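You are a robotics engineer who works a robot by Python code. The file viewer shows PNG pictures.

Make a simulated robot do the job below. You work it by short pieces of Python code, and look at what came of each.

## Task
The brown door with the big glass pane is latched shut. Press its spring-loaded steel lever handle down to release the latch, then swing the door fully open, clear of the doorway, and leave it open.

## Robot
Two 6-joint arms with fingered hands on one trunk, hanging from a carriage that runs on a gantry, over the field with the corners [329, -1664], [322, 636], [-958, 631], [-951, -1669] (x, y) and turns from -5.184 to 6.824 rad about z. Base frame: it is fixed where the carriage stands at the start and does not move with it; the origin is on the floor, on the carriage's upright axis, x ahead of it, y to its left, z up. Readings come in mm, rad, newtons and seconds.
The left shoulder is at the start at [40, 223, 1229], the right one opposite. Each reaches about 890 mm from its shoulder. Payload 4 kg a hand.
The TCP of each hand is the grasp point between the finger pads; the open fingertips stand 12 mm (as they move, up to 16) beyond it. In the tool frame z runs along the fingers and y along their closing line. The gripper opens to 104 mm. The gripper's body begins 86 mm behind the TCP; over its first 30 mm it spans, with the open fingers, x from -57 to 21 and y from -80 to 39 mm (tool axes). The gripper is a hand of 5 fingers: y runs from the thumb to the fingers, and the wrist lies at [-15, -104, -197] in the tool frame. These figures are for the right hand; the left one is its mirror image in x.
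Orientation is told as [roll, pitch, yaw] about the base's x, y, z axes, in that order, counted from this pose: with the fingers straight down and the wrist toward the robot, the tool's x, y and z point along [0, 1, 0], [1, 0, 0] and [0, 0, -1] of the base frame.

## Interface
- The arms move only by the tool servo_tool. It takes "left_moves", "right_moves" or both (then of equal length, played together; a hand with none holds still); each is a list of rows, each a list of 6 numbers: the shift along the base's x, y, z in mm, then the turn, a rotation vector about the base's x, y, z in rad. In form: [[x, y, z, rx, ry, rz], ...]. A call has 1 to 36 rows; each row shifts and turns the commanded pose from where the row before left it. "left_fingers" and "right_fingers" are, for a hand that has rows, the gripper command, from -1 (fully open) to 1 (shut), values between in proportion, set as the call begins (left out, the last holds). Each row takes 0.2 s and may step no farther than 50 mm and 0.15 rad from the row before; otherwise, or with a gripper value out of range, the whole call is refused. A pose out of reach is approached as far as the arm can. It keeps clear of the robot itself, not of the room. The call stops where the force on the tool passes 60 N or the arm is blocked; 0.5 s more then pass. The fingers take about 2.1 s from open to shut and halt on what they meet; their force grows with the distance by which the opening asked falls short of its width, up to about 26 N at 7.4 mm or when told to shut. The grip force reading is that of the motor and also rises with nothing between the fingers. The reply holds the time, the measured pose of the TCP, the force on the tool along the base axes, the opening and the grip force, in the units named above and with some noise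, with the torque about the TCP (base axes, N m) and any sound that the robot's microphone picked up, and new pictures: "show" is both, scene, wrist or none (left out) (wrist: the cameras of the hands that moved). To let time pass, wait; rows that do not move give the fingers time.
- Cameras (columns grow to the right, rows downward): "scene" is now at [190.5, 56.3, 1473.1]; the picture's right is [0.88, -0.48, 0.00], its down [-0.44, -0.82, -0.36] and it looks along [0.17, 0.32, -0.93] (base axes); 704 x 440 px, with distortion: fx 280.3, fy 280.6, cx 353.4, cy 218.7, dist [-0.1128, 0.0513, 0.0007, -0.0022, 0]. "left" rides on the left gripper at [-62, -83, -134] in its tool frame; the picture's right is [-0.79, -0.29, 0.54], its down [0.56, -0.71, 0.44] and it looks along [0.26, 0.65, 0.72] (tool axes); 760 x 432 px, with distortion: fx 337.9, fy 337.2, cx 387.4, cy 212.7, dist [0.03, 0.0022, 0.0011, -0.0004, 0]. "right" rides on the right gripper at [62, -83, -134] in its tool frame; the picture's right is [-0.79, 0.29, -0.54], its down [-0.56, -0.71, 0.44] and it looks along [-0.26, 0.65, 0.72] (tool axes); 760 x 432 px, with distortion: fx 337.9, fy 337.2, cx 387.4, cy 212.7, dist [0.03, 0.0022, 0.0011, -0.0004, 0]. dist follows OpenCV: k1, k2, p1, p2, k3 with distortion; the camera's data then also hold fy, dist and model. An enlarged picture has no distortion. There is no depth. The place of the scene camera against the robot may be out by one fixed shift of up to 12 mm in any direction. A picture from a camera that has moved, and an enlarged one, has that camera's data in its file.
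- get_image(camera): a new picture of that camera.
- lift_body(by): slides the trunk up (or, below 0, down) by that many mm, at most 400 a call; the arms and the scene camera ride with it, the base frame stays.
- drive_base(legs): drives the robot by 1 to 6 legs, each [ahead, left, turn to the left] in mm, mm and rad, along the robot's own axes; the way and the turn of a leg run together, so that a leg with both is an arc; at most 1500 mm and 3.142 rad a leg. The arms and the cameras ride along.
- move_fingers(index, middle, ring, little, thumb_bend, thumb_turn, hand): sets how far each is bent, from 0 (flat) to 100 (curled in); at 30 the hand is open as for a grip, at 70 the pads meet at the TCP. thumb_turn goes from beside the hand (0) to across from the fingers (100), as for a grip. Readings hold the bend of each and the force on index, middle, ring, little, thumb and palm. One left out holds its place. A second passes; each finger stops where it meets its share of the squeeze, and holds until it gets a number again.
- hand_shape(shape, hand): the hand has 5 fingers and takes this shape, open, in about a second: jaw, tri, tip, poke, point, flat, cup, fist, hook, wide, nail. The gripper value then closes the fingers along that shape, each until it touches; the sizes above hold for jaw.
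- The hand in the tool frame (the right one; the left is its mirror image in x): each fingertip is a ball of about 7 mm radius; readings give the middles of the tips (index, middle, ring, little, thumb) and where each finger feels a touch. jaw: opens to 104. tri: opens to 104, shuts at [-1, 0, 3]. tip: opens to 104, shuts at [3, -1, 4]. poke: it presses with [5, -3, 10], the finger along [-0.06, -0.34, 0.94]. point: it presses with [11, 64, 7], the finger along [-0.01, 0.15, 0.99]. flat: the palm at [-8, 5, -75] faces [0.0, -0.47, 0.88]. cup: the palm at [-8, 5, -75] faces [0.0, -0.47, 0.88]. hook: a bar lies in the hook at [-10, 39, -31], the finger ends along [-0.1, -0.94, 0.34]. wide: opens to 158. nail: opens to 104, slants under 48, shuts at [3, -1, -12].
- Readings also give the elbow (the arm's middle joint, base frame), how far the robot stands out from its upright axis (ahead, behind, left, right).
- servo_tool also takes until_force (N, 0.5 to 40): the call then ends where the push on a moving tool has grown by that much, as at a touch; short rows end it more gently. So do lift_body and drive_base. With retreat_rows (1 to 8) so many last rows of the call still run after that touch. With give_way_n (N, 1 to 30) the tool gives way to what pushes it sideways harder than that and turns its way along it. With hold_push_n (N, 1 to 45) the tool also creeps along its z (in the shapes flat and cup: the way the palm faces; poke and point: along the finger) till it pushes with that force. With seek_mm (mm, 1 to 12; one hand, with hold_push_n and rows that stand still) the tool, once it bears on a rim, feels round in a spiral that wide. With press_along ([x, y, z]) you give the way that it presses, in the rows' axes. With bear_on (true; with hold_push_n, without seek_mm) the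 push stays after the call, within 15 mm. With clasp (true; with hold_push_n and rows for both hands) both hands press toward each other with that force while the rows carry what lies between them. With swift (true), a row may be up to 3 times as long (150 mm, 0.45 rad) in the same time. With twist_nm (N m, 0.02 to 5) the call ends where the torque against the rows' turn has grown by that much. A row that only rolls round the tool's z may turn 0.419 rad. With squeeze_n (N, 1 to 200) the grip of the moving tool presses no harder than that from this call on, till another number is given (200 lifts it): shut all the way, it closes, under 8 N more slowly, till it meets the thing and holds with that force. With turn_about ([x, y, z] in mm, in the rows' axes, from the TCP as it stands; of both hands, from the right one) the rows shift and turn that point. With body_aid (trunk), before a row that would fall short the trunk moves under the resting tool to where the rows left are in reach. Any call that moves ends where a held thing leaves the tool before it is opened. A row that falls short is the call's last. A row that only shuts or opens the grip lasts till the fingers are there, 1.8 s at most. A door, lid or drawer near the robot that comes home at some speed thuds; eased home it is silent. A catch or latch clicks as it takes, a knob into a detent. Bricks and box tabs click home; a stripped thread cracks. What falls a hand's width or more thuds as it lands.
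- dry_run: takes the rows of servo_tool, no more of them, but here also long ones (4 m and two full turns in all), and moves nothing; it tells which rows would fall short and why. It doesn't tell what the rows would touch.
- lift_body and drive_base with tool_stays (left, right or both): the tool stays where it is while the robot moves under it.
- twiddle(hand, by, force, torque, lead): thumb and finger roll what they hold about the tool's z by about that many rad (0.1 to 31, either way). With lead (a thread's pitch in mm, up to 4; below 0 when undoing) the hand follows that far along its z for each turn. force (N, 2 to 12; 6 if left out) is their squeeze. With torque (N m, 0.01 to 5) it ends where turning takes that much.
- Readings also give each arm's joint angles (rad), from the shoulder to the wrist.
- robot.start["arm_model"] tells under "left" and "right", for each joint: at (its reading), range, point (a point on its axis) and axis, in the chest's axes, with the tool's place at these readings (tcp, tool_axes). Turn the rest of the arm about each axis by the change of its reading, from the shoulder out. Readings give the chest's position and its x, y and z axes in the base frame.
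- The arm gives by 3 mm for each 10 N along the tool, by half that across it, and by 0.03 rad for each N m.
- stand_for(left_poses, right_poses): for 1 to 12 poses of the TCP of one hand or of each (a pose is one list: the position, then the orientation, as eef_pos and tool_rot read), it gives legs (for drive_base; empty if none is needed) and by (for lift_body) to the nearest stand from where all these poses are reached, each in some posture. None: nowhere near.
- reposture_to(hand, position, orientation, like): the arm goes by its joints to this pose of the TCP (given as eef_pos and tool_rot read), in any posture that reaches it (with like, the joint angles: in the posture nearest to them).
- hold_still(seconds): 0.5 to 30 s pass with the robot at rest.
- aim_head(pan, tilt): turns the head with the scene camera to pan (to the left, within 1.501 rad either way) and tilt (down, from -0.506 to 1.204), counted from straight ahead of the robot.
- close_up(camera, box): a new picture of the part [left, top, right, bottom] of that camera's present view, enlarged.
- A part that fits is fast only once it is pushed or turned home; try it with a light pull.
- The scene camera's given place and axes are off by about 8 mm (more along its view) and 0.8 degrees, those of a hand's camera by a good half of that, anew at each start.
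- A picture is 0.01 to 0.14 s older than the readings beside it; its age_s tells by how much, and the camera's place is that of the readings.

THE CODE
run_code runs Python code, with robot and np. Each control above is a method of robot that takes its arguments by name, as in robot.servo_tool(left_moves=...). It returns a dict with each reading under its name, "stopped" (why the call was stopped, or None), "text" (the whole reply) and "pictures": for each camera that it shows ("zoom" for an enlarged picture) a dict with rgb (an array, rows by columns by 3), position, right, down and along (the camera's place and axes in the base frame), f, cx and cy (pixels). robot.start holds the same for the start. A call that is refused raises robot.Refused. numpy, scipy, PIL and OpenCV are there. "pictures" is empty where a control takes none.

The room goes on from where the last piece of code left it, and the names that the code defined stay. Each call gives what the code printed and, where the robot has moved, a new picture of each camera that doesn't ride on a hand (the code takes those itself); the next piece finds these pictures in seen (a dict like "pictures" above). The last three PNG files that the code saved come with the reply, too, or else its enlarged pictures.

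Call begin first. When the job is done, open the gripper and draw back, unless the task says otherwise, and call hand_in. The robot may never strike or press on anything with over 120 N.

Request:
begin()

```text
The code runs in /workdir/runs/start0.
time: 0.0
left_eef_pos: [403.4, 433.9, 1237.7]
left_tool_rot: [-0.001, 0.001, 0.0]
left_force: [-0.3, -0.6, -0.4]
left_moment: [-0.01, -0.01, 0.0]
left_opening: 103.7
left_grip_force: 0.1
left_shape: jaw
left_bend: [30.0, 30.0, 30.0, 30.0, 30.0, 98.0]
left_finger forces: [0.0, 0.0, 0.1, 0.1, 0.0, 0.0]
left_fingertips: [[-11.1, 58.1, 2.9], [10.2, 59.1, 4.0], [31.0, 58.1, 0.5], [54.6, 55.5, -18.1], [-0.2, -60.4, 1.8]]
left_joint angles: [0.648, 1.614, 0.0, 2.236, 1.606, -1.545, 0.665]
left_elbow: [56.1, 565.8, 1256.8]
right_eef_pos: [591.7, -424.3, 1176.9]
right_tool_rot: [0.0, 0.001, -0.001]
right_force: [-0.4, 0.4, 0.0]
right_moment: [-0.01, 0.03, 0.02]
right_opening: 103.6
right_grip_force: 0.1
right_shape: jaw
right_bend: [30.0, 30.0, 30.0, 30.0, 30.0, 98.0]
right_finger forces: [0.1, 0.0, 0.0, 0.0, 0.1, 0.0]
right_fingertips: [[11.1, 57.8, 2.8], [-10.1, 58.7, 3.8], [-31.3, 58.6, 0.4], [-54.8, 54.6, -18.6], [0.2, -59.5, 2.0]]
right_joint angles: [-0.464, 2.426, 0.0, 1.408, -0.55, 0.593, 2.95]
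right_elbow: [184.2, -445.0, 1450.8]
trunk travel left (down, up): [-562.0, 238.0]
robot x, y, heading: [1.8, -0.2, -0.002]
stands out: [668.0, 94.0, 637.0, 545.0]
chest position: [0.4, 0.8, 1229.5]
chest axes: [[1.0, 0.0, 0.0], [0.0, 1.0, 0.0], [0.0, 0.0, 1.0]]
head pan, tilt: [1.075, 1.201]
at 0 s; pictures: scene
```

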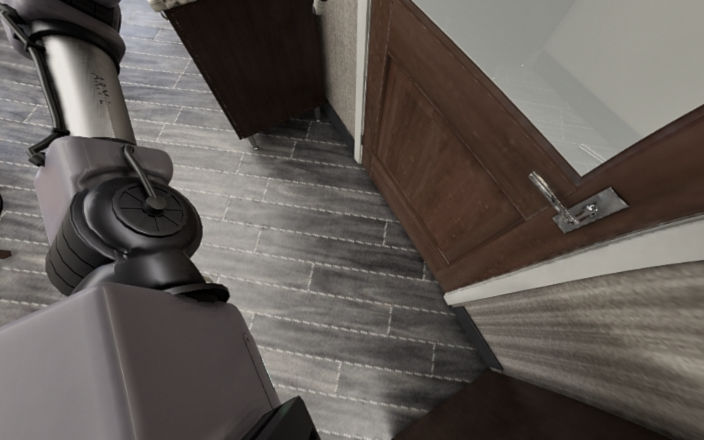

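```python
import json
print({k:(v if k not in('pictures','text') else None) for k,v in robot.start.items()})
p=robot.start['pictures']['scene']
print({k:v for k,v in p.items() if k!='rgb'})
```

```text
{'stopped': None, 'text': None, 'time': 0.0, 'left_eef_pos': [403.4, 433.9, 1237.7], 'left_tool_rot': [-0.001, 0.001, 0.0], 'left_force': [-0.3, -0.6, -0.4], 'left_moment': [-0.01, -0.01, 0.0], 'left_opening': 103.7, 'left_grip_force': 0.1, 'left_shape': 'jaw', 'left_bend': [30.0, 30.0, 30.0, 30.0, 30.0, 98.0], 'left_finger forces': [0.0, 0.0, 0.1, 0.1, 0.0, 0.0], 'left_fingertips': [[-11.1, 58.1, 2.9], [10.2, 59.1, 4.0], [31.0, 58.1, 0.5], [54.6, 55.5, -18.1], [-0.2, -60.4, 1.8]], 'left_joint angles': [0.648, 1.614, 0.0, 2.236, 1.606, -1.545, 0.665], 'left_elbow': [56.1, 565.8, 1256.8], 'right_eef_pos': [591.7, -424.3, 1176.9], 'right_tool_rot': [0.0, 0.001, -0.001], 'right_force': [-0.4, 0.4, 0.0], 'right_moment': [-0.01, 0.03, 0.02], 'right_opening': 103.6, 'right_grip_force': 0.1, 'right_shape': 'jaw', 'right_bend': [30.0, 30.0, 30.0, 30.0, 30.0, 98.0], 'right_finger forces': [0.1, 0.0, 0.0, 0.0, 0.1, 0.0], 'right_fingertips': [[11.1, 57.8, 2.8], [-10.1, 58.7, 3.8], [-31.3, 58.6, 0.4], [-54.8, 54.6, -18.6], [0.2, -59.5, 2.0]], 'right_joint angles': [-0.464, 2.426, 0.0, 1.408, -0.55, 0.593, 2.95], 'right_elbow': [184.2, -445.0, 1450.8], 'trunk travel left (down, up)': [-562.0, 238.0], 'robot x, y, heading': [1.8, -0.2, -0.002], 'stands out': [668.0, 94.0, 637.0, 545.0], 'chest position': [0.4, 0.8, 1229.5], 'chest axes': [[1.0, 0.0, 0.0], [0.0, 1.0, 0.0], [0.0, 0.0, 1.0]], 'head pan, tilt': [1.075, 1.201], 'pictures': None, 'arm_model': {'left': {'at': [0.64734, 1.61478, 0.0, 2.23594, 1.60623, -1.54497, 0.6648], 'range': [[-1.15192, 2.96706], [-0.40143, 2.56563], [0.0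, 0.0], [0.03491, 2.51327], [-2.86234, 2.86234], [-2.00713, 2.00713], [-3.00197, 3.00197]], 'point': [[40.0, 152.4, 0.0], [40.0, 223.0, 0.0], [37.3, 326.1, 3.6], [55.0, 566.8, 30.4], [132.9, 529.6, 87.2], [299.0, 449.4, 205.6], [332.1, 449.4, 161.6]], 'axis': [[0.0, -1.0, 0.0], [0.7977, 0.0, 0.6031], [0.0, 0.0, 0.0], [0.6025, 0.044, -0.7969], [-0.644, 0.6166, -0.4528], [-0.4925, -0.7871, -0.3714], [-0.6018, -0.0002, 0.7986]], 'slides': [False, False, False, False, False, False, False], 'tcp': [403.5, 434.4, 8.3], 'tool_axes': [[-0.0002, 1.0, 0.0002], [1.0, 0.0002, 0.0], [0.0, 0.0002, -1.0]]}, 'right': {'at': [-0.46426, 2.42636, 0.0, 1.40778, -0.54891, 0.59271, 2.94996], 'range': [[-1.15192, 2.96706], [-0.40143, 2.56563], [0.0, 0.0], [0.03491, 2.51327], [-2.86234, 2.86234], [-2.00713, 2.00713], [-3.00197, 3.00197]], 'point': [[40.0, -152.3, 0.0], [40.0, -223.0, 0.0], [74.9, -290.7, 69.7], [183.4, -448.7, 218.8], [281.7, -478.8, 208.3], [488.1, -439.7, 145.7], [521.2, -439.7, 101.7]], 'axis': [[0.0, -1.0, 0.0], [-0.8942, 0.0, 0.4478], [0.0, 0.0, 0.0], [0.2936, 0.755, 0.5863], [0.9371, -0.1064, -0.3323], [0.1521, 0.9817, 0.1147], [0.6019, 0.0, -0.7986]], 'slides': [False, False, False, False, False, False, False], 'tcp': [592.5, -424.7, -51.6], 'tool_axes': [[0.0, 1.0, 0.0], [1.0, 0.0, 0.0001], [0.0001, 0.0, -1.0]]}}}
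{'position': array([ 190.5,   56.3, 1473.1]), 'right': array([ 0.8797, -0.4755,  0.    ]), 'down': array([-0.4432, -0.8199, -0.3624]), 'along': array([ 0.1723,  0.3188, -0.932 ]), 'f': 280.3, 'cx': 353.4, 'cy': 218.7, 'fy': 280.6, 'dist': array([-0.1128,  0.0513,  0.0007, -0.0022,  0.    ]), 'model': 'radial', 'age_s': 0.055}
at 0 s; pictures: none, as the robot has not moved
```

```python
from PIL import Image
import cv2
shots={}
def save(name,p):
    shots[name]=p
    Image.fromarray(p['rgb']).save(name+'.png')
def ray(p,u,v):
    K=np.array([[p['f'],0,p['cx']],[0,p.get('fy',p['f']),p['cy']],[0,0,1.]])
    d=np.array(p.get('dist',np.zeros(5)),float) if p.get('dist') is not None else np.zeros(5)
    x,y=cv2.undistortPointsIter(np.array([[[u,v]]],float),K,d,None,None,(3,100,1e-9))[0,0]
    r=np.array(p['along'])+x*np.array(p['right'])+y*np.array(p['down'])
    return np.array(p['position'],float),r/np.linalg.norm(r)
def onplane(p,u,v,ax=2,val=0):
    o,r=ray(p,u,v); return o+r*(val-o[ax])/r[ax]
def proj(p,X):
    K=np.array([[p['f'],0,p['cx']],[0,p.get('fy',p['f']),p['cy']],[0,0,1.]])
    d=np.array(p.get('dist',np.zeros(5)),float) if p.get('dist') is not None else np.zeros(5)
    R=np.array([p['right'],p['down'],p['along']])
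    Xc=(np.atleast_2d(np.array(X,float))-p['position'])@R.T
    return cv2.projectPoints(Xc,np.zeros(3),np.zeros(3),K,d)[0][:,0]
def tri(obs):
    A=np.zeros((3,3));b=np.zeros(3);L=[]
    for p,u,v in obs:
        o,r=ray(p,u,v);M=np.eye(3)-np.outer(r,r);A+=M;b+=M@o;L.append((o,M))
    X=np.linalg.solve(A,b)
    return X.round(1),[round(float(np.linalg.norm(M@(X-o))),1) for o,M in L]
shots['s0']=robot.start['pictures']['scene']
for uv in [(359,163),(447,300),(440,282),(368,168),(497,372),(455,308),(325,103),(240,138)]:
    print(uv,onplane(shots['s0'],*uv).round())
for n,(pan,tilt) in {'a':(0.6,0.5),'b':(-0.3,0.6),'c':(1.4,0.4)}.items():
    r=robot.aim_head(pan=pan,tilt=tilt); save(n,r['pictures']['scene'])
```

```text
(359, 163) [668. 866.   0.]
(447, 300) [675. -66.   0.]
(440, 282) [695.  29.   0.]
(368, 168) [699. 809.  -0.]
(497, 372) [ 699. -474.    0.]
(455, 308) [ 689. -121.    0.]
(325, 103) [ 697. 1403.    0.]
(240, 138) [  81. 1409.    0.]
at 5 s; pictures: scene, a.png, b.png, c.png
```

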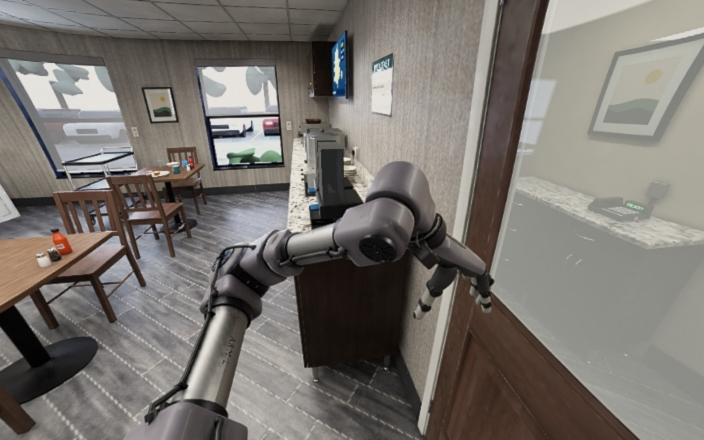

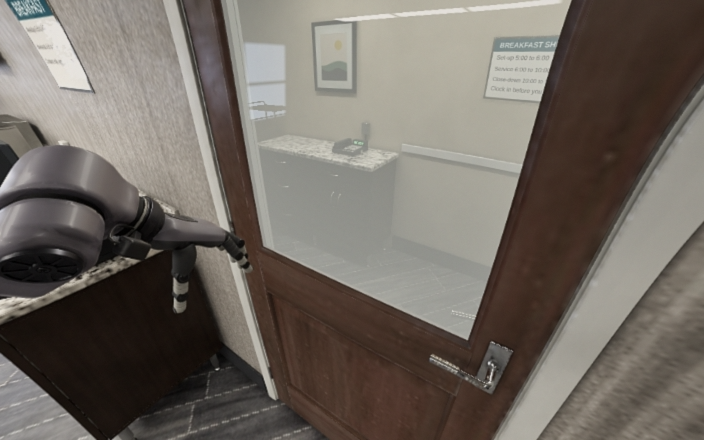

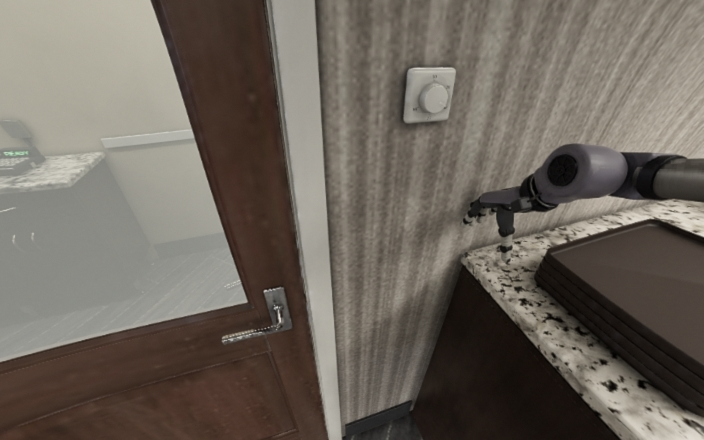

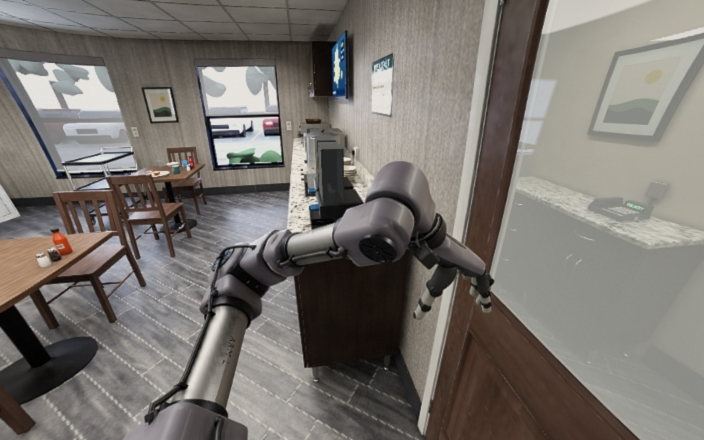

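```python
r=robot.aim_head(pan=0.9,tilt=0.0); save('d',r['pictures']['scene'])
r=robot.aim_head(pan=0.9,tilt=0.9); save('e',r['pictures']['scene'])
r=robot.aim_head(pan=0.0,tilt=0.7); save('f',r['pictures']['scene'])
```

```text
at 10 s; pictures: scene, d.png, e.png, f.png
```

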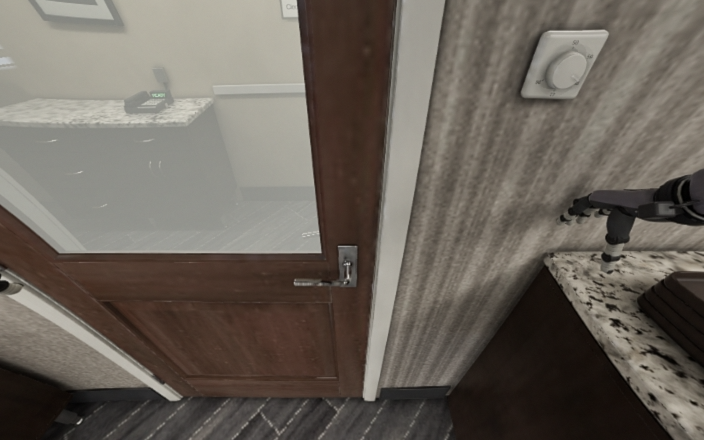

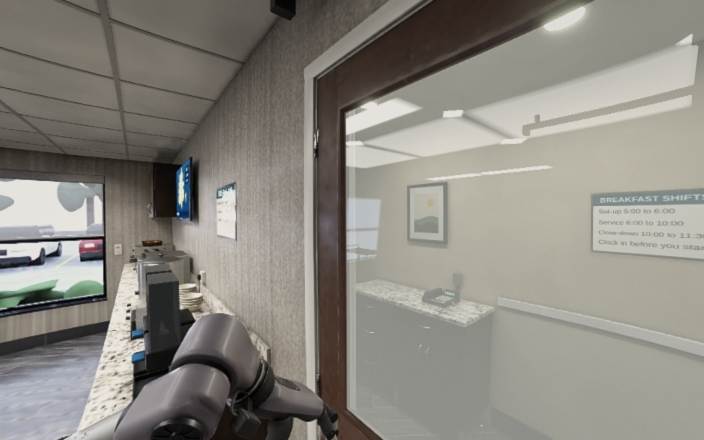

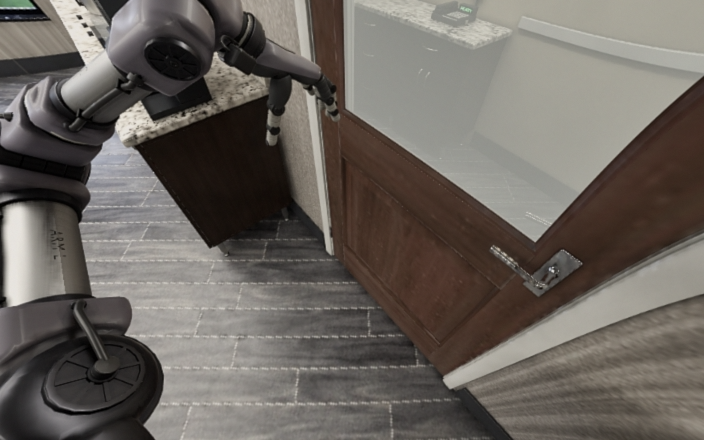

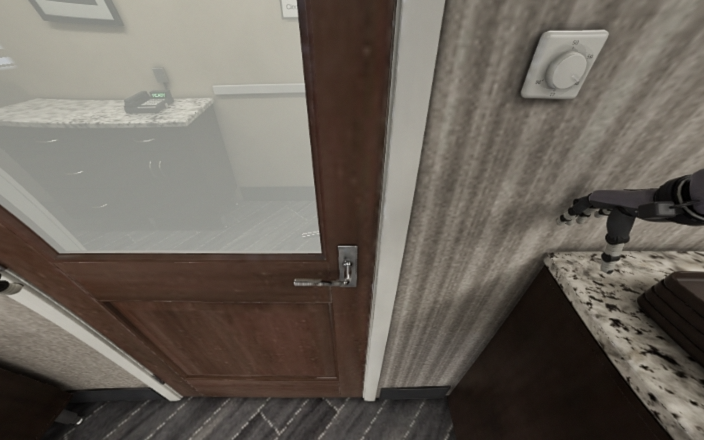

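```python
r=robot.close_up(camera='scene',box=[280,220,400,310]); save('z1',r['pictures']['zoom'])
r=robot.aim_head(pan=0.9,tilt=0.0)
r=robot.close_up(camera='scene',box=[260,60,400,180]); save('z2',r['pictures']['zoom'])
r=robot.aim_head(pan=0.9,tilt=0.9)
r=robot.close_up(camera='scene',box=[260,140,420,290]); save('z3',r['pictures']['zoom'])
print({k:v for k,v in shots['z1'].items() if k!='rgb'},shots['z1']['rgb'].shape)
```

```text
{'position': array([2.6210e+02, 2.0000e-01, 1.5154e+03]), 'right': array([ 0.0016, -1.    ,  0.    ]), 'down': array([-0.6449, -0.001 , -0.7643]), 'along': array([ 0.7643,  0.0012, -0.6449]), 'f': 1353.1, 'cx': 417.4, 'cy': -6.3, 'age_s': 0.044} (442, 704, 3)
at 13 s; pictures: scene, z1.png, z2.png, z3.png
```

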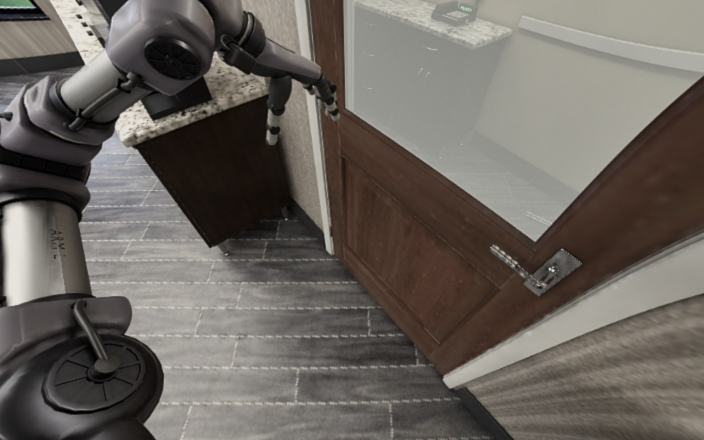

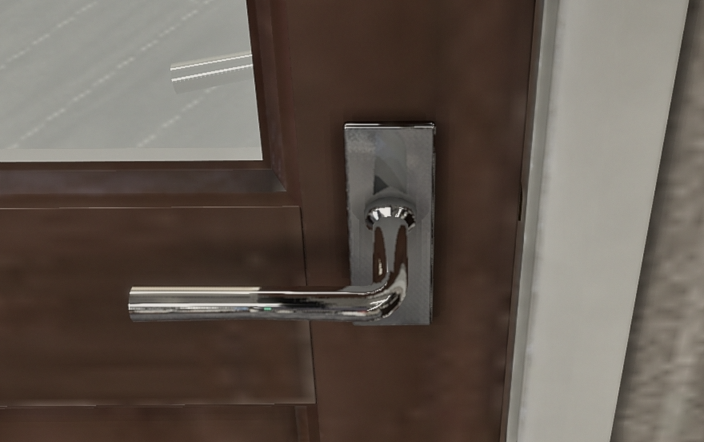

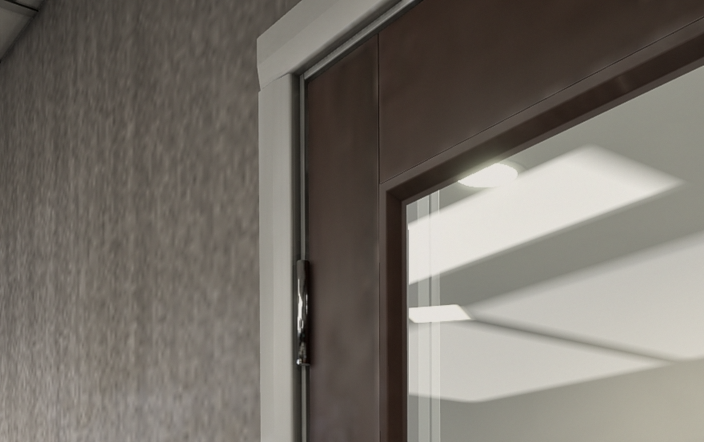

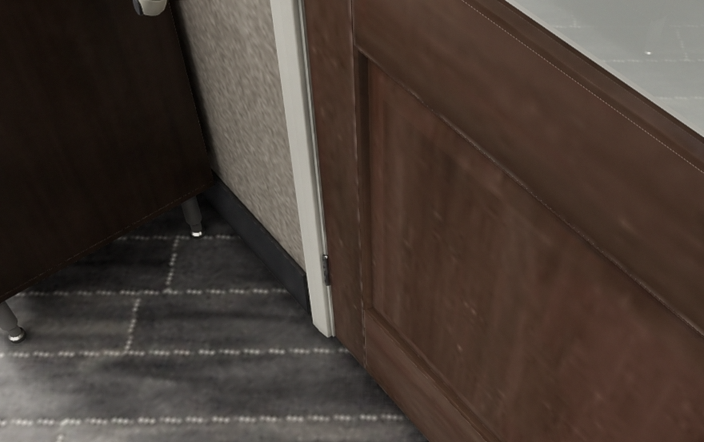

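```python
r=robot.aim_head(pan=1.5,tilt=0.9); save('g',r['pictures']['scene'])
r=robot.aim_head(pan=-1.5,tilt=0.6); save('h',r['pictures']['scene'])
r=robot.aim_head(pan=1.5,tilt=-0.5); save('i',r['pictures']['scene'])
z=shots['z1']
for uv in [(345,123),(435,123),(431,324),(390,215)]:
    print(uv,onplane(z,*uv,ax=0,val=695).round())
for uv in [(130,304),(385,304)]:
    print(uv,onplane(z,*uv,ax=0,val=640).round())
z=shots['z3']
print(onplane(z,333,336).round(),onplane(z,420,438).round(), onplane(z,326,270,ax=0,val=690).round())
print(onplane(shots['z2'],303,310,ax=0,val=690).round(),onplane(shots['z2'],305,80,ax=0,val=698).round())
f=shots['f']
for uv in [(185,397),(363,397),(270,397),(365,401),(381,400),(446,400)]: print(uv,onplane(f,*uv).round())
```

```text
(345, 123) [ 695.   34. 1073.]
(435, 123) [ 695.   -7. 1073.]
(431, 324) [695.  -6. 922.]
(390, 215) [ 695.   14. 1009.]
(130, 304) [ 640.  131. 1012.]
(385, 304) [ 640.   15. 1013.]
[679. 856.   0.] [677. 562.   0.] [690. 874. 213.]
[ 690.  865. 1837.] [ 698.  875. 2053.]
(185, 397) [694. 830.   0.]
(363, 397) [708. -47.   0.]
(270, 397) [704. 408.   0.]
(365, 401) [690. -57.   0.]
(381, 400) [ 694. -135.    0.]
(446, 400) [ 688. -453.    0.]
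at 20 s; pictures: scene, g.png, h.png, i.png
```

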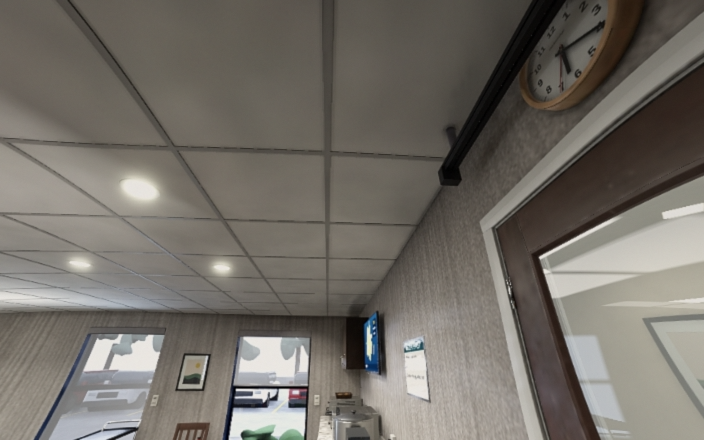

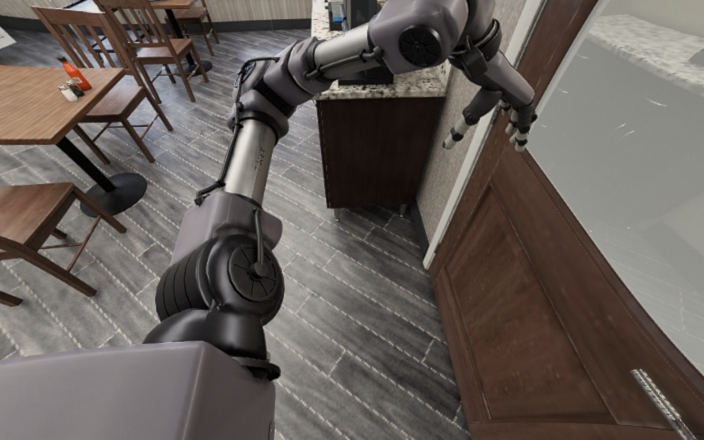

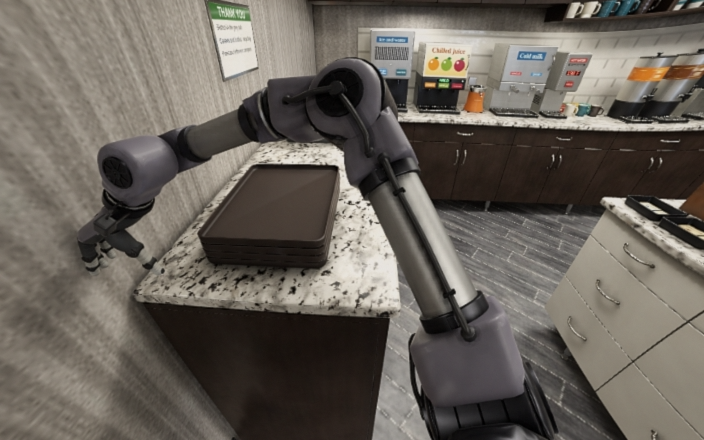

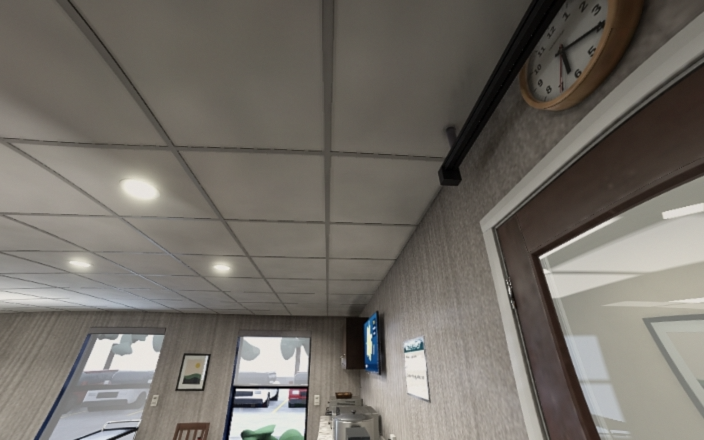

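```python
g=shots['g'];h=shots['h']
print('chair legs',[onplane(g,*uv).round() for uv in [(124,231),(93,293),(17,302),(146,185)]])
print('table corners',[onplane(g,*uv,val=750).round() for uv in [(57,140),(124,68)]])
print('left counter',[onplane(g,*uv,val=900).round() for uv in [(313,96),(446,92)]],onplane(g,336,222).round())
print('right counter',[onplane(h,*uv,val=900).round() for uv in [(135,294),(399,308),(340,143)]])
print('island',[onplane(h,*uv,val=900).round() for uv in [(602,198),(700,258)]],onplane(h,565,358).round())
from scipy.spatial.transform import Rotation as Rot
from scipy.optimize import least_squares
AM=robot.start['arm_model']
R0=np.array([[0,1,0],[1,0,0],[0,0,-1.]]).T
def rpy2R(rpy): return Rot.from_euler('xyz',rpy).as_matrix()@R0
def R2rpy(R): return Rot.from_matrix(R@R0.T).as_euler('xyz')
def fk(side,q):
    m=AM[side];R=np.eye(3);t=np.zeros(3);pts=[]
    for i in range(7):
        a=np.array(m['axis'][i]);p=np.array(m['point'][i])
        pts.append(R@p+t)
        if i==2: continue
        Ri=Rot.from_rotvec(a/np.linalg.norm(a)*(q[i]-m['at'][i])).as_matrix()
        t=R@(p-Ri@p)+t;R=R@Ri
    return R@np.array(m['tcp'])+t,R@np.array(m['tool_axes']).T,np.array(pts)
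idx=[0,1,3,4,5,6]
def ik(side,P,Rm,q0):
    rg=np.array(AM[side]['range'])[idx]
    def res(x):
        q=np.zeros(7);q[idx]=x
        p,R,_=fk(side,q)
        return np.r_[(p-P)/300,Rot.from_matrix(R@Rm.T).as_rotvec()]
    s=least_squares(res,np.clip(np.array(q0)[idx],rg[:,0]+1e-3,rg[:,1]-1e-3),bounds=(rg[:,0],rg[:,1]),max_nfev=60)
    q=np.zeros(7);q[idx]=s.x
    return q,np.linalg.norm(s.fun)
def ikall(side,P,Rm,n=16,seed=0):
    rg=np.array(AM[side]['range']);rs=np.random.RandomState(seed);out=[]
    for k in range(n):
        q,e=ik(side,P,Rm,rs.uniform(rg[:,0],rg[:,1]))
        if e<2e-3 and not any(np.abs(q-o).max()<0.05 for o in out): out.append(q)
    return out
def margin(side,q):
    rg=np.array(AM[side]['range'])[idx];return np.minimum(q[idx]-rg[:,0],rg[:,1]-q[idx]).min()
np.set_printoptions(precision=3,suppress=True,linewidth=160)
for s in ['left','right']:
    print(s,fk(s,np.zeros(7)))
```

```text
chair legs [array([-1339.,  1281.,     0.]), array([-1320.,   828.,     0.]), array([-1700.,   810.,     0.]), array([-1364.,  1735.,     0.])]
table corners [array([-1145.,  1254.,   750.]), array([-1208.,  2059.,   750.])]
left counter [array([  76., 1247.,  900.]), array([ 667., 1253.,  900.])] [ 133. 1254.    0.]
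right counter [array([ 845., -580.,  900.]), array([  78., -597.,  900.]), array([  383., -1887.,   900.])]
island [array([ -940., -1275.,   900.]), array([-969., -866.,  900.])] [-1002.  -990.     0.]
left (array([   4.915,  270.603, -873.459]), array([[ 0.   ,  0.799, -0.602],
       [ 1.   , -0.   ,  0.   ],
       [-0.   , -0.602, -0.799]]), array([[  40.   ,  152.4  ,    0.   ],
       [  40.   ,  223.   ,    0.   ],
       [  40.02 ,  222.962, -103.198],
       [  70.306,  223.072, -344.135],
       [  40.116,  223.041, -442.964],
       [  40.166,  285.687, -653.   ],
       [  40.141,  285.646, -708.06 ]]))
right (array([   4.693, -270.634, -873.462]), array([[-0.   ,  0.799, -0.602],
       [ 1.   , -0.   , -0.   ],
       [-0.   , -0.602, -0.799]]), array([[  40.   , -152.3  ,    0.   ],
       [  40.   , -223.   ,    0.   ],
       [  39.995, -223.009, -103.244],
       [  70.243, -223.018, -344.184],
       [  39.997, -223.007, -442.999],
       [  39.971, -285.628, -653.064],
       [  40.021, -285.622, -708.124]]))
at 20 s; pictures: none, as the robot has not moved
```

```python
def show(r,keys=None,side='left'):
    print('t',r['time'],'stopped:',r['stopped'])
    for k in ['eef_pos','tool_rot','force','moment','opening','bend','finger forces','joint angles','elbow']:
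        if side+'_'+k in r: print('  ',k,r[side+'_'+k])
    print('   base',r.get('robot x, y, heading'),'chest',r.get('chest position'),'out',r.get('stands out'))
    for l in r['text'].split('\n'):
        if any(w in l.lower() for w in ['sound','touch','heard','click','thud']): print('   >>',l)
r=robot.aim_head(pan=0.0,tilt=0.55)
r=robot.drive_base(legs=[[-300,0,0]]); print(r['text']); save('j',r['pictures']['scene'])
u,v=proj(shots['j'],[660,60,1010])[0]
r=robot.close_up(camera='scene',box=[u-50,v-32,u+50,v+32]); save('z4',r['pictures']['zoom'])
```

```text
time: 24.6
left_eef_pos: [101.0, 436.0, 1237.0]
left_tool_rot: [0.001, -0.001, 0.003]
left_force: [0.2, 0.2, -0.9]
left_moment: [-0.01, -0.03, 0.04]
left_opening: 103.7
left_grip_force: 0.0
left_shape: jaw
left_bend: [30.0, 30.0, 30.0, 30.0, 30.0, 98.0]
left_finger forces: [0.0, 0.1, 0.1, 0.0, 0.1, 0.0]
left_fingertips: [[-11.1, 58.1, 2.9], [10.2, 59.1, 4.0], [31.0, 58.1, 0.5], [54.6, 55.5, -18.1], [-0.2, -60.4, 1.8]]
left_joint angles: [0.648, 1.614, 0.0, 2.236, 1.606, -1.545, 0.665]
left_elbow: [-246.3, 566.2, 1258.9]
right_eef_pos: [293.0, -424.1, 1176.9]
right_tool_rot: [0.0, 0.0, 0.004]
right_force: [0.2, -0.2, 0.1]
right_moment: [-0.01, -0.01, -0.03]
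right_opening: 103.7
right_grip_force: 0.0
right_shape: jaw
right_bend: [30.0, 30.0, 30.0, 30.0, 30.0, 98.0]
right_finger forces: [0.0, 0.1, 0.1, 0.0, 0.0, 0.0]
right_fingertips: [[11.1, 57.8, 2.8], [-10.1, 58.7, 3.8], [-31.3, 58.6, 0.4], [-54.8, 54.6, -18.6], [0.2, -59.5, 2.0]]
right_joint angles: [-0.464, 2.426, 0.0, 1.408, -0.55, 0.592, 2.95]
right_elbow: [-117.8, -450.0, 1447.5]
trunk travel left (down, up): [-562.0, 238.0]
robot x, y, heading: [-299.9, 4.2, 0.003]
stands out: [668.0, 94.0, 637.0, 545.0]
chest position: [-300.8, -1.0, 1228.5]
chest axes: [[1.0, 0.0031, -0.0001], [-0.0031, 1.0, 0.0], [0.0001, 0.0, 1.0]]
head pan, tilt: [-0.002, 0.55]
at 25 s; pictures: scene, j.png, z4.png
```

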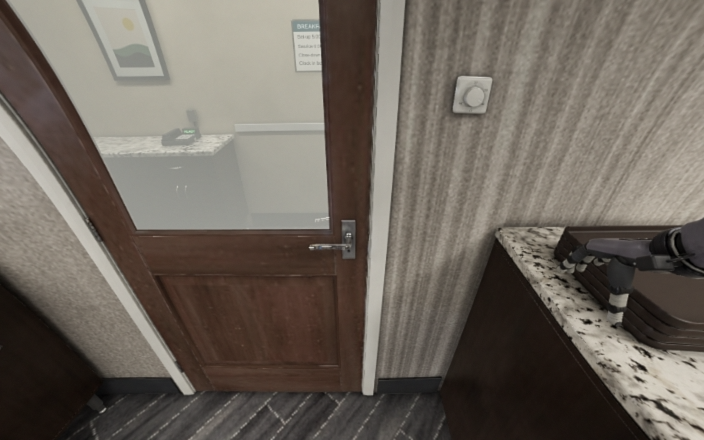

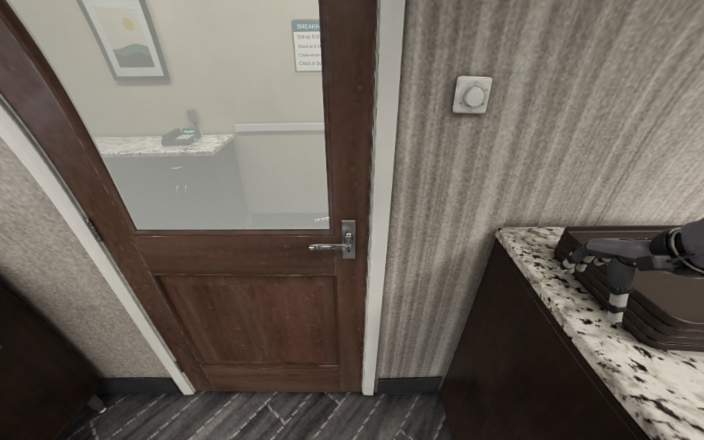

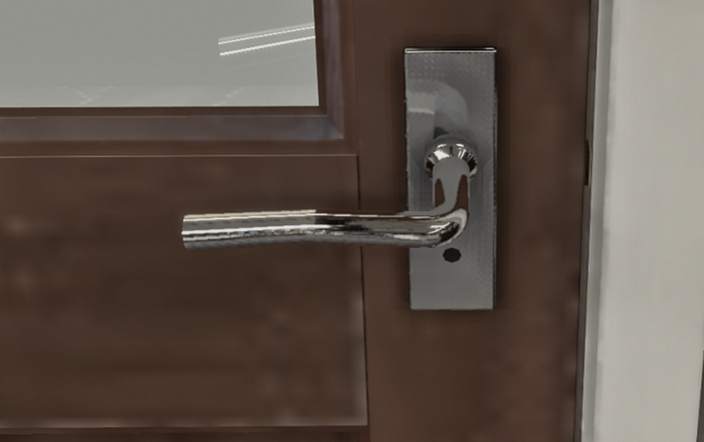

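```python
z1,z4=shots['z1'],shots['z4']
print('plate TL',tri([(z1,345,125),(z4,405,49)]))
print('plate TR',tri([(z1,435,125),(z4,496,49)]))
print('plate BR',tri([(z1,431,324),(z4,494,309)]))
print('tip',tri([(z1,129,304),(z4,182,231)]))
print('glass corner',tri([(z1,262,160),(z4,319,106)]))
print('rail joint',tri([(z1,301,206),(z4,357,154)]))
print('counter corner',tri([(shots['f'],546,256),(shots['j'],498,229)]))
def Rhook(phi,roll=0,theta=0):
    return Rot.from_rotvec([0,0,-theta]).as_matrix()@Rot.from_rotvec([-roll,0,0]).as_matrix()@rpy2R([0,-phi,0])
HB=np.array([10,39,-31.])
S=np.array([640,14,1010.])
for phi in [0.6,0.8,1.0]:
  for base in [(-50,0,1229),(-50,-50,1229),(-50,100,1229),(-50,0,1400),(-100,0,1100)]:
    R=Rhook(phi);P=S+[0,75,0]-R@HB
    sol=ikall('left',P-np.array(base),R,n=10)
    for q in sol:
        R2=Rhook(phi,0.75);P2=S+Rot.from_rotvec([-0.75,0,0]).apply([0,75,0])-R2@HB
        q2,e=ik('left',P2-np.array(base),R2,q)
        print(phi,base,q.round(2),round(margin('left',q),2),'->',q2.round(2),round(e,3),round(margin('left',q2),2))
```

```text
plate TL (array([ 679.3,   34.3, 1087.9]), [1.6, 1.6])
plate TR (array([ 678.6,   -5.4, 1088.6]), [1.5, 1.5])
plate BR (array([682.3,  -4.8, 939.6]), [1.3, 1.3])
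tip (array([ 630.9,  130.1, 1024.9]), [1.8, 1.8])
glass corner (array([ 697.8,   75.3, 1045.6]), [1.4, 1.4])
rail joint (array([ 684.6,   57.4, 1028.2]), [1.7, 1.7])
counter corner (array([ 679.4, -449.6, 1054.4]), [4.6, 4.6])
0.6 (-50, 0, 1400) [ 0.31 -0.34  0.    1.08 -1.06 -0.23  0.77] 0.06 -> [ 0.36 -0.31  0.    0.87 -0.57  0.08  1.04] 0.0 0.1
0.8 (-50, -50, 1229) [ 0.33 -0.4   0.    1.61 -0.37 -0.49 -0.03] 0.0 -> [ 0.29 -0.4   0.    1.5  -0.21 -0.32  0.57] 0.0 0.0
0.8 (-50, 0, 1400) [ 0.31 -0.15  0.    1.02 -2.64 -0.13  2.51] 0.22 -> [ 0.32 -0.22  0.    0.92 -2.47 -0.16  3.  ] 0.162 0.0
0.8 (-50, 0, 1400) [ 0.29 -0.15  0.    1.26  2.59  0.12 -2.73] 0.25 -> [ 0.37 -0.13  0.    0.92  2.86 -0.18 -2.24] 0.029 0.0
1.0 (-50, 0, 1229) [ 0.31 -0.29  0.    1.33 -1.89 -0.07  1.61] 0.11 -> [ 0.31 -0.29  0.    1.2  -2.43 -0.18  2.9 ] 0.0 0.1
1.0 (-50, -50, 1229) [ 0.3  -0.34  0.    1.44 -0.72 -0.11  0.39] 0.06 -> [ 0.29 -0.19  0.    1.26 -2.32 -0.13  2.89] 0.0 0.12
1.0 (-50, 0, 1400) [ 0.36 -0.34  0.    0.97  0.28  0.34 -0.59] 0.06 -> [ 0.58 -0.36  0.    0.4   0.35  0.71  0.17] 0.0 0.04
at 25 s; pictures: none, as the robot has not moved
```

```python
r=robot.hand_shape(shape='hook',hand='left'); print(r['left_fingertips'],r['left_bend'],r['left_opening'])
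S=np.array([631,14.5,1025.]);H=np.array([686,865,0.])
def Rz(a): return Rot.from_rotvec([0,0,a]).as_matrix()
def hookpose(phi,roll,theta,rad=75,off=(0,0,0)):
    B=S+Rot.from_rotvec([-roll,0,0]).apply(np.array([0,rad,0])+off)
    B=H+Rz(-theta)@(B-H)
    R=Rhook(phi,roll,theta)
    return B-R@HB,R
def inchest(P,R,b):
    return Rz(-b[2])@(P-np.array([b[0],b[1],b[3]])),Rz(-b[2])@R
import itertools,time
t0=time.time();out=[]
for phi,bx,by,hd,bz in itertools.product([0.75],[-80,0,80],[-100,0],[-0.6,-0.3,0,0.3],[1100,1229,1380]):
    b=(bx,by,hd,bz)
    for q0 in ([0.3,0.2,0,1.4,-1,-0.6,1],[0.3,0.2,0,1.4,1,0.6,-1]):
        q=np.array(q0);ms=[];qs=[]
        for roll,th in [(0,0),(0.4,0),(0.8,0),(0.8,0.08),(0,0.08),(0,0.2)]:
            q,e=ik('left',*inchest(*hookpose(phi,roll,th),b),q)
            if e>3e-3: ms=None;break
            ms.append(min(margin('left',q),abs(q[5])*0.7));qs.append(q)
        if ms: out.append((min(ms),b,qs[0].round(2),qs[2].round(2),qs[-1].round(2)))
out.sort(key=lambda o:-o[0])
for o in out[:14]: print(round(o[0],2),*o[1:])
print(time.time()-t0)
```

```text
[[-8.7, 34.2, -15.7], [9.4, 38.9, -9.0], [29.6, 33.9, -13.6], [49.3, 25.0, -26.3], [-49.0, 49.5, -41.8]] [58.0, 50.0, 54.0, 62.0, 76.0, 13.0] 40.1
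0.25 (-80, 0, -0.6, 1380) [-0.1   0.58  0.    1.85  2.53  0.81 -1.93] [-0.07  0.43  0.    1.67  2.28  0.53 -1.01] [-0.62  0.74  0.    2.26  2.33  0.85 -1.64]
0.21 (-80, -100, -0.3, 1229) [ 0.2   0.19  0.    1.85 -0.33 -0.74  0.48] [ 0.14  0.14  0.    1.73 -0.31 -0.46  1.24] [-0.4   0.62  0.    2.3  -0.36 -0.63  0.94]
0.21 (-80, -100, -0.6, 1380) [-0.31  0.9   0.    1.86  2.55  0.82 -1.57] [-0.24  0.68  0.    1.7   2.24  0.55 -0.7 ] [-0.95  1.18  0.    2.23  2.17  1.09 -1.06]
0.18 (0, -100, -0.3, 1380) [-0.14  0.48  0.    1.92  2.68  0.57 -2.2 ] [-0.13  0.35  0.    1.73  2.5   0.27 -1.33] [-0.68  0.77  0.    2.29  2.3   0.57 -1.65]
0.15 (-80, 0, -0.3, 1229) [ 0.29 -0.14  0.    1.75 -0.57 -0.7   0.38] [ 0.23 -0.14  0.    1.62 -0.55 -0.43  1.2 ] [-0.13 -0.18  0.    2.36 -0.14 -0.83 -0.07]
0.15 (-80, -100, 0, 1229) [ 0.42 -0.26  0.    1.62 -0.24 -0.64 -0.02] [ 0.36 -0.25  0.    1.54  0.01 -0.47  0.56] [ 0.03 -0.11  0.    2.25  0.22 -0.92 -0.27]
0.15 (-80, -100, 0, 1229) [ 0.42 -0.26  0.    1.62 -0.24 -0.64 -0.02] [ 0.36 -0.25  0.    1.54  0.01 -0.47  0.56] [ 0.03 -0.11  0.    2.25  0.22 -0.92 -0.27]
0.14 (0, 0, -0.3, 1380) [-0.05  0.14  0.    1.88  2.6   0.55 -2.47] [-0.04  0.08  0.    1.68  2.46  0.26 -1.57] [-0.53  0.33  0.    2.25  2.63  0.43 -2.34]
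0.12 (-80, 0, -0.6, 1229) [ 0.    0.4   0.    1.97 -0.59 -0.93  0.93] [-0.04  0.33  0.    1.81 -0.76 -0.63  1.88] [-0.67  0.76  0.    2.39 -0.78 -0.94  1.45]
0.12 (0, -100, 0, 1380) [ 0.1  -0.24  0.    1.56 -0.25 -0.26  0.01] [ 0.1  -0.21  0.    1.49  0.46 -0.17  0.13] [-0.35 -0.06  0.    2.13  0.49 -0.45 -0.55]
0.12 (80, 0, -0.3, 1380) [-0.28  0.07  0.    2.09  2.52  0.54 -2.47] [-0.26  0.01  0.    1.89  2.38  0.25 -1.55] [-0.77  0.2   0.    2.38  2.41  0.32 -2.25]
0.12 (0, -100, -0.3, 1229) [-0.    0.14  0.    2.12 -0.37 -0.8   0.47] [-0.08  0.09  0.    1.99 -0.35 -0.5   1.23] [-0.84  1.05  0.    2.4  -0.94 -0.8   1.77]
0.11 (0, 0, -0.6, 1380) [-0.3   0.53  0.    2.09  2.43  0.91 -1.9 ] [-0.27  0.37  0.    1.9   2.19  0.61 -1.  ] [-0.82  0.55  0.    2.4   2.12  0.8  -1.66]
0.1 (80, -100, -0.3, 1380) [-0.37  0.48  0.    2.15  2.54  0.64 -2.08] [-0.35  0.33  0.    1.96  2.33  0.33 -1.2 ] [-0.93  0.66  0.    2.42  2.    0.57 -1.51]
14.615241527557373
at 26 s; pictures: scene
```

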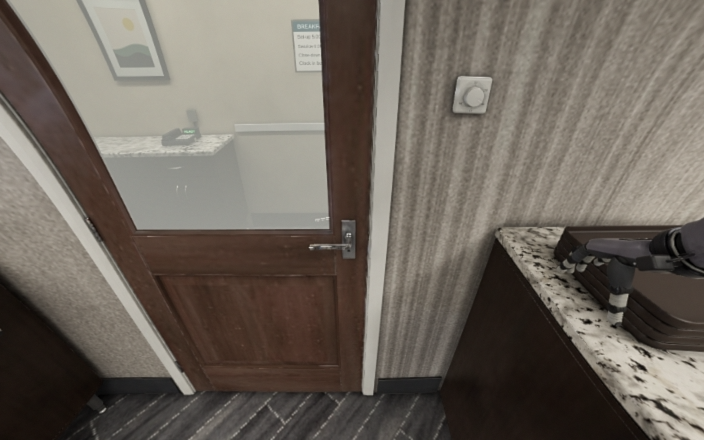

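```python
r=robot.aim_head(pan=1.5,tilt=1.1); save('k',r['pictures']['scene'])
r=robot.aim_head(pan=-1.5,tilt=1.1); save('l',r['pictures']['scene'])
```

```text
at 31 s; pictures: scene, k.png, l.png
```

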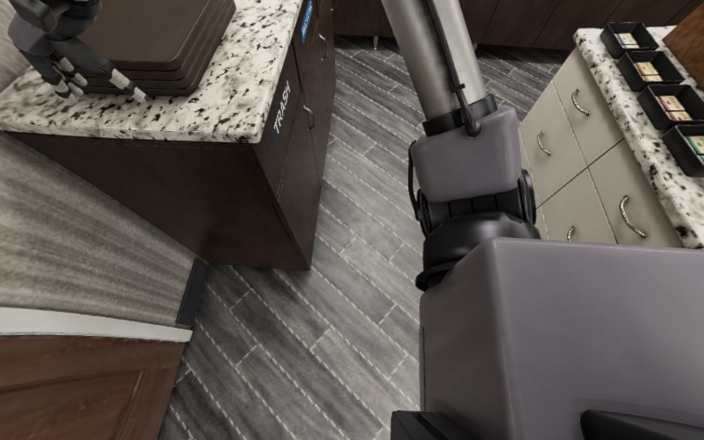

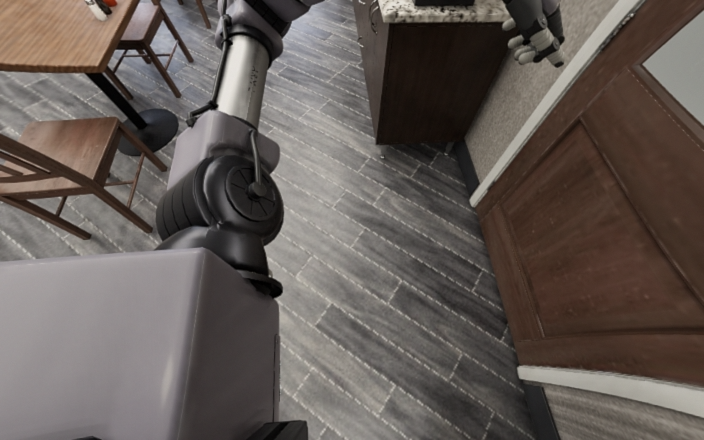

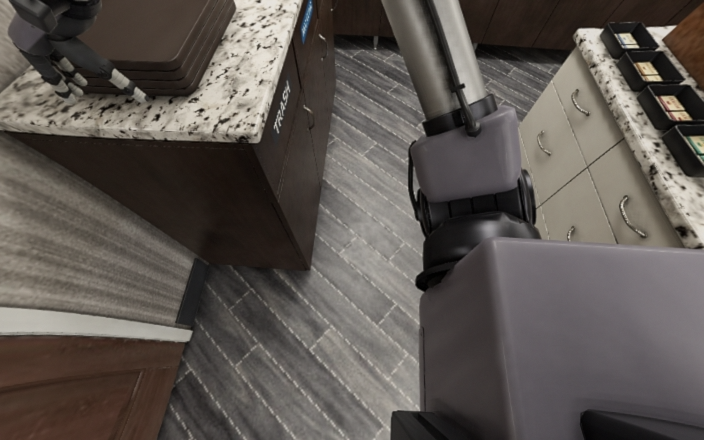

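```python
l=shots['l']
print('island',[onplane(l,*uv,val=900).round() for uv in [(578,28),(690,246)]],'counter',onplane(l,260,137,val=1054).round(),onplane(l,309,268).round())
r=robot.aim_head(pan=0,tilt=0.9)
r=robot.drive_base(legs=[[0,200,0],[-200,0,0]]); show(r,side='right')
def tobase(side,q,r):
    P,R,pts=fk(side,np.array(q,float));C=np.array(r['chest axes']).T;c=np.array(r['chest position'])
    return C@P+c,C@R,pts@C.T+c
for q in ([0,0.15,0,0.6,0,0.5,0],[-0.3,0.2,0,1.5,0,0.6,0],[-0.3,0.2,0,1.5,0,-0.6,0],[-0.3,0.3,0,1.8,0,0.8,1.5]):
    P,R,pts=tobase('right',q,r);print(q,P.round(),R2rpy(R),pts[3].round(),pts[5].round())
```

```text
island [array([ -935., -1276.,   900.]), array([-903., -356.,  900.])] counter [  85. -462. 1054.] [ 140. -504.   -0.]
t 36.1 stopped: None
   eef_pos [93.9, -230.1, 1178.1]
   tool_rot [-0.001, 0.0, -0.002]
   force [-0.2, 0.8, -0.8]
   moment [0.01, 0.01, -0.03]
   opening 103.7
   bend [30.0, 30.0, 30.0, 30.0, 30.0, 98.0]
   finger forces [0.0, 0.0, 0.0, 0.1, 0.1, 0.0]
   joint angles [-0.464, 2.426, 0.0, 1.408, -0.55, 0.592, 2.95]
   elbow [-314.7, -252.2, 1449.9]
   base [-497.0, 197.4, -0.004] chest [-497.5, 196.1, 1228.3] out [668.0, 94.0, 637.0, 545.0]
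[0, 0.15, 0, 0.6, 0, 0.5, 0] [ -98. -187.  496.] [-0.167 -0.449  0.071] [-428.  -78.  888.] [-279. -181.  628.]
[-0.3, 0.2, 0, 1.5, 0, 0.6, 0] [ -27. -137.  781.] [-0.441 -1.109  0.458] [-529.  -95.  897.] [-248. -167.  770.]
[-0.3, 0.2, 0, 1.5, 0, -0.6, 0] [-153. -186.  568.] [-0.191  0.051  0.048] [-529.  -95.  897.] [-248. -167.  770.]
[-0.3, 0.3, 0, 1.8, 0, 0.8, 1.5] [ -65.  -85. 1007.] [ 1.978 -0.701 -0.905] [-527. -129.  905.] [-216. -177.  869.]
at 36 s; pictures: scene
```

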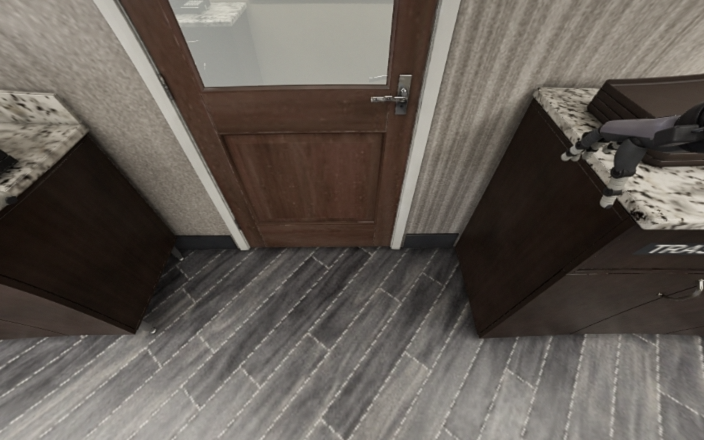

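```python
qR=[-0.25,0.12,0,0.9,0,-0.5,0]
P,R,pts=tobase('right',qR,r);print(P.round(),R2rpy(R),pts.round())
try:
    r=robot.reposture_to(hand='right',position=P.tolist(),orientation=R2rpy(R).tolist(),like=qR); show(r,side='right')
except robot.Refused as e: print('refused',e)
b=(-110,-80,-0.35,1229)
q=np.array([0.2,0.19,0,1.85,-0.33,-0.74,0.48])
for roll,th,off in [(0,0,(-100,0,70)),(0,0,(0,0,70)),(0,0,(0,0,0)),(0.4,0,(0,0,0)),(0.8,0,(0,0,0)),(1.0,0,(0,0,0)),(0.8,0.08,(0,0,0)),(0,0.08,(0,0,0)),(0,0.2,(0,0,0))]:
    q,e=ik('left',*inchest(*hookpose(0.75,roll,th,off=off),b),q);print(roll,th,off,q.round(2),round(e,4))
```

```text
[-351. -167.  411.] [-0.132  0.494 -0.035] [[-458.   44. 1228.]
 [-458.  -27. 1228.]
 [-483.  -39. 1129.]
 [-513.  -68.  890.]
 [-478.  -78.  793.]
 [-349. -156.  634.]
 [-340. -162.  580.]]
t 42.1 stopped: None
   eef_pos [-349.9, -168.3, 412.4]
   tool_rot [-0.132, 0.497, -0.033]
   force [-0.8, 0.0, 0.2]
   moment [0.06, -0.02, 0.0]
   opening 103.8
   bend [30.0, 30.0, 30.0, 30.0, 30.0, 98.0]
   finger forces [0.0, 0.0, 0.0, 0.0, 0.1, 0.1]
   joint angles [-0.244, 0.12, 0.0, 0.895, 0.003, -0.503, -0.005]
   elbow [-511.5, -68.0, 890.3]
   base [-495.5, 195.5, -0.006] chest [-497.8, 196.0, 1228.4] out [481.0, 94.0, 637.0, 425.0]
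0 0 (-100, 0, 70) [ 0.13  0.17  0.    2.23 -0.33 -1.06  0.4 ] 0.0
0 0 (0, 0, 70) [ 0.36  0.24  0.    1.89 -0.27 -0.93  0.43] 0.0
0 0 (0, 0, 0) [ 0.25  0.22  0.    1.77 -0.37 -0.73  0.55] 0.0
0.4 0 (0, 0, 0) [ 0.21  0.21  0.    1.71 -0.35 -0.59  0.95] 0.0
0.8 0 (0, 0, 0) [ 0.19  0.17  0.    1.63 -0.39 -0.44  1.36] 0.0
1.0 0 (0, 0, 0) [ 0.2   0.14  0.    1.59 -0.46 -0.37  1.6 ] 0.0
0.8 0.08 (0, 0, 0) [-0.    0.21  0.    1.88 -0.25 -0.47  1.27] 0.0
0 0.08 (0, 0, 0) [ 0.05  0.29  0.    2.01 -0.27 -0.76  0.54] 0.0
0 0.2 (0, 0, 0) [-0.33  0.59  0.    2.26 -0.34 -0.67  0.89] 0.0
at 42 s; pictures: scene
```

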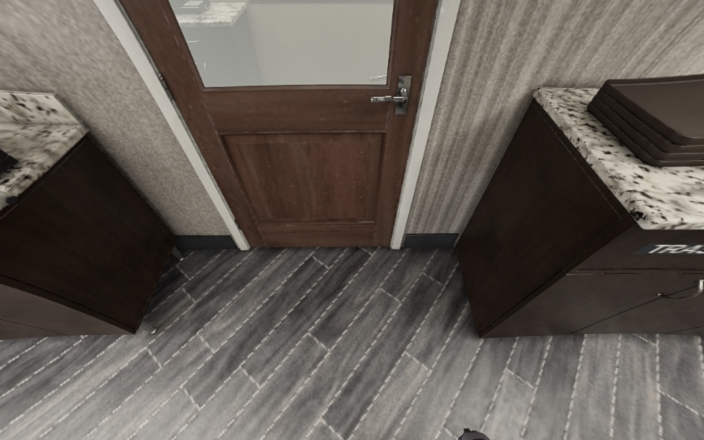

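```python
qL=[0.13,0.17,0,2.23,-0.33,-1.06,0.4]
P,R,pts=tobase('left',qL,r);print(P.round(),R2rpy(R),pts.round())
try:
    r=robot.reposture_to(hand='left',position=P.tolist(),orientation=R2rpy(R).tolist(),like=qL); show(r)
except robot.Refused as e: print('refused',e)
r=robot.aim_head(pan=0.8,tilt=0.9)
u,v=proj(r['pictures']['scene'],r['left_eef_pos'])[0];print(u,v)
r2=robot.close_up(camera='scene',box=[max(0,u-110),max(0,v-60),u+70,v+70]); save('z5',r2['pictures']['zoom'])
r2=robot.get_image(camera='left'); save('w0',r2['pictures']['left'])
```

```text
[  43.  562. 1041.] [ 0.001 -0.742  0.349] [[-457.  348. 1228.]
 [-457.  419. 1228.]
 [-444.  436. 1128.]
 [-383.  477.  896.]
 [-292.  471.  944.]
 [-160.  504. 1116.]
 [-109.  523. 1106.]]
t 46.0 stopped: None
   eef_pos [41.7, 562.4, 1040.1]
   tool_rot [-0.003, -0.743, 0.35]
   force [-0.4, -0.6, 0.1]
   moment [0.04, 0.0, 0.02]
   opening 40.0
   bend [60.0, 52.0, 57.0, 67.0, 77.0, 14.0]
   finger forces [0.0, 0.1, 0.0, 0.0, 0.0, 0.0]
   joint angles [-0.855, 2.264, 0.0, 2.25, -0.236, -1.388, 2.578]
   elbow [-270.3, 682.5, 1347.7]
   base [-495.4, 195.5, -0.006] chest [-497.9, 195.4, 1227.7] out [576.0, 94.0, 569.0, 425.0]
360.21209382932886 191.66679729799054
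at 48 s; pictures: scene, z5.png, w0.png
```

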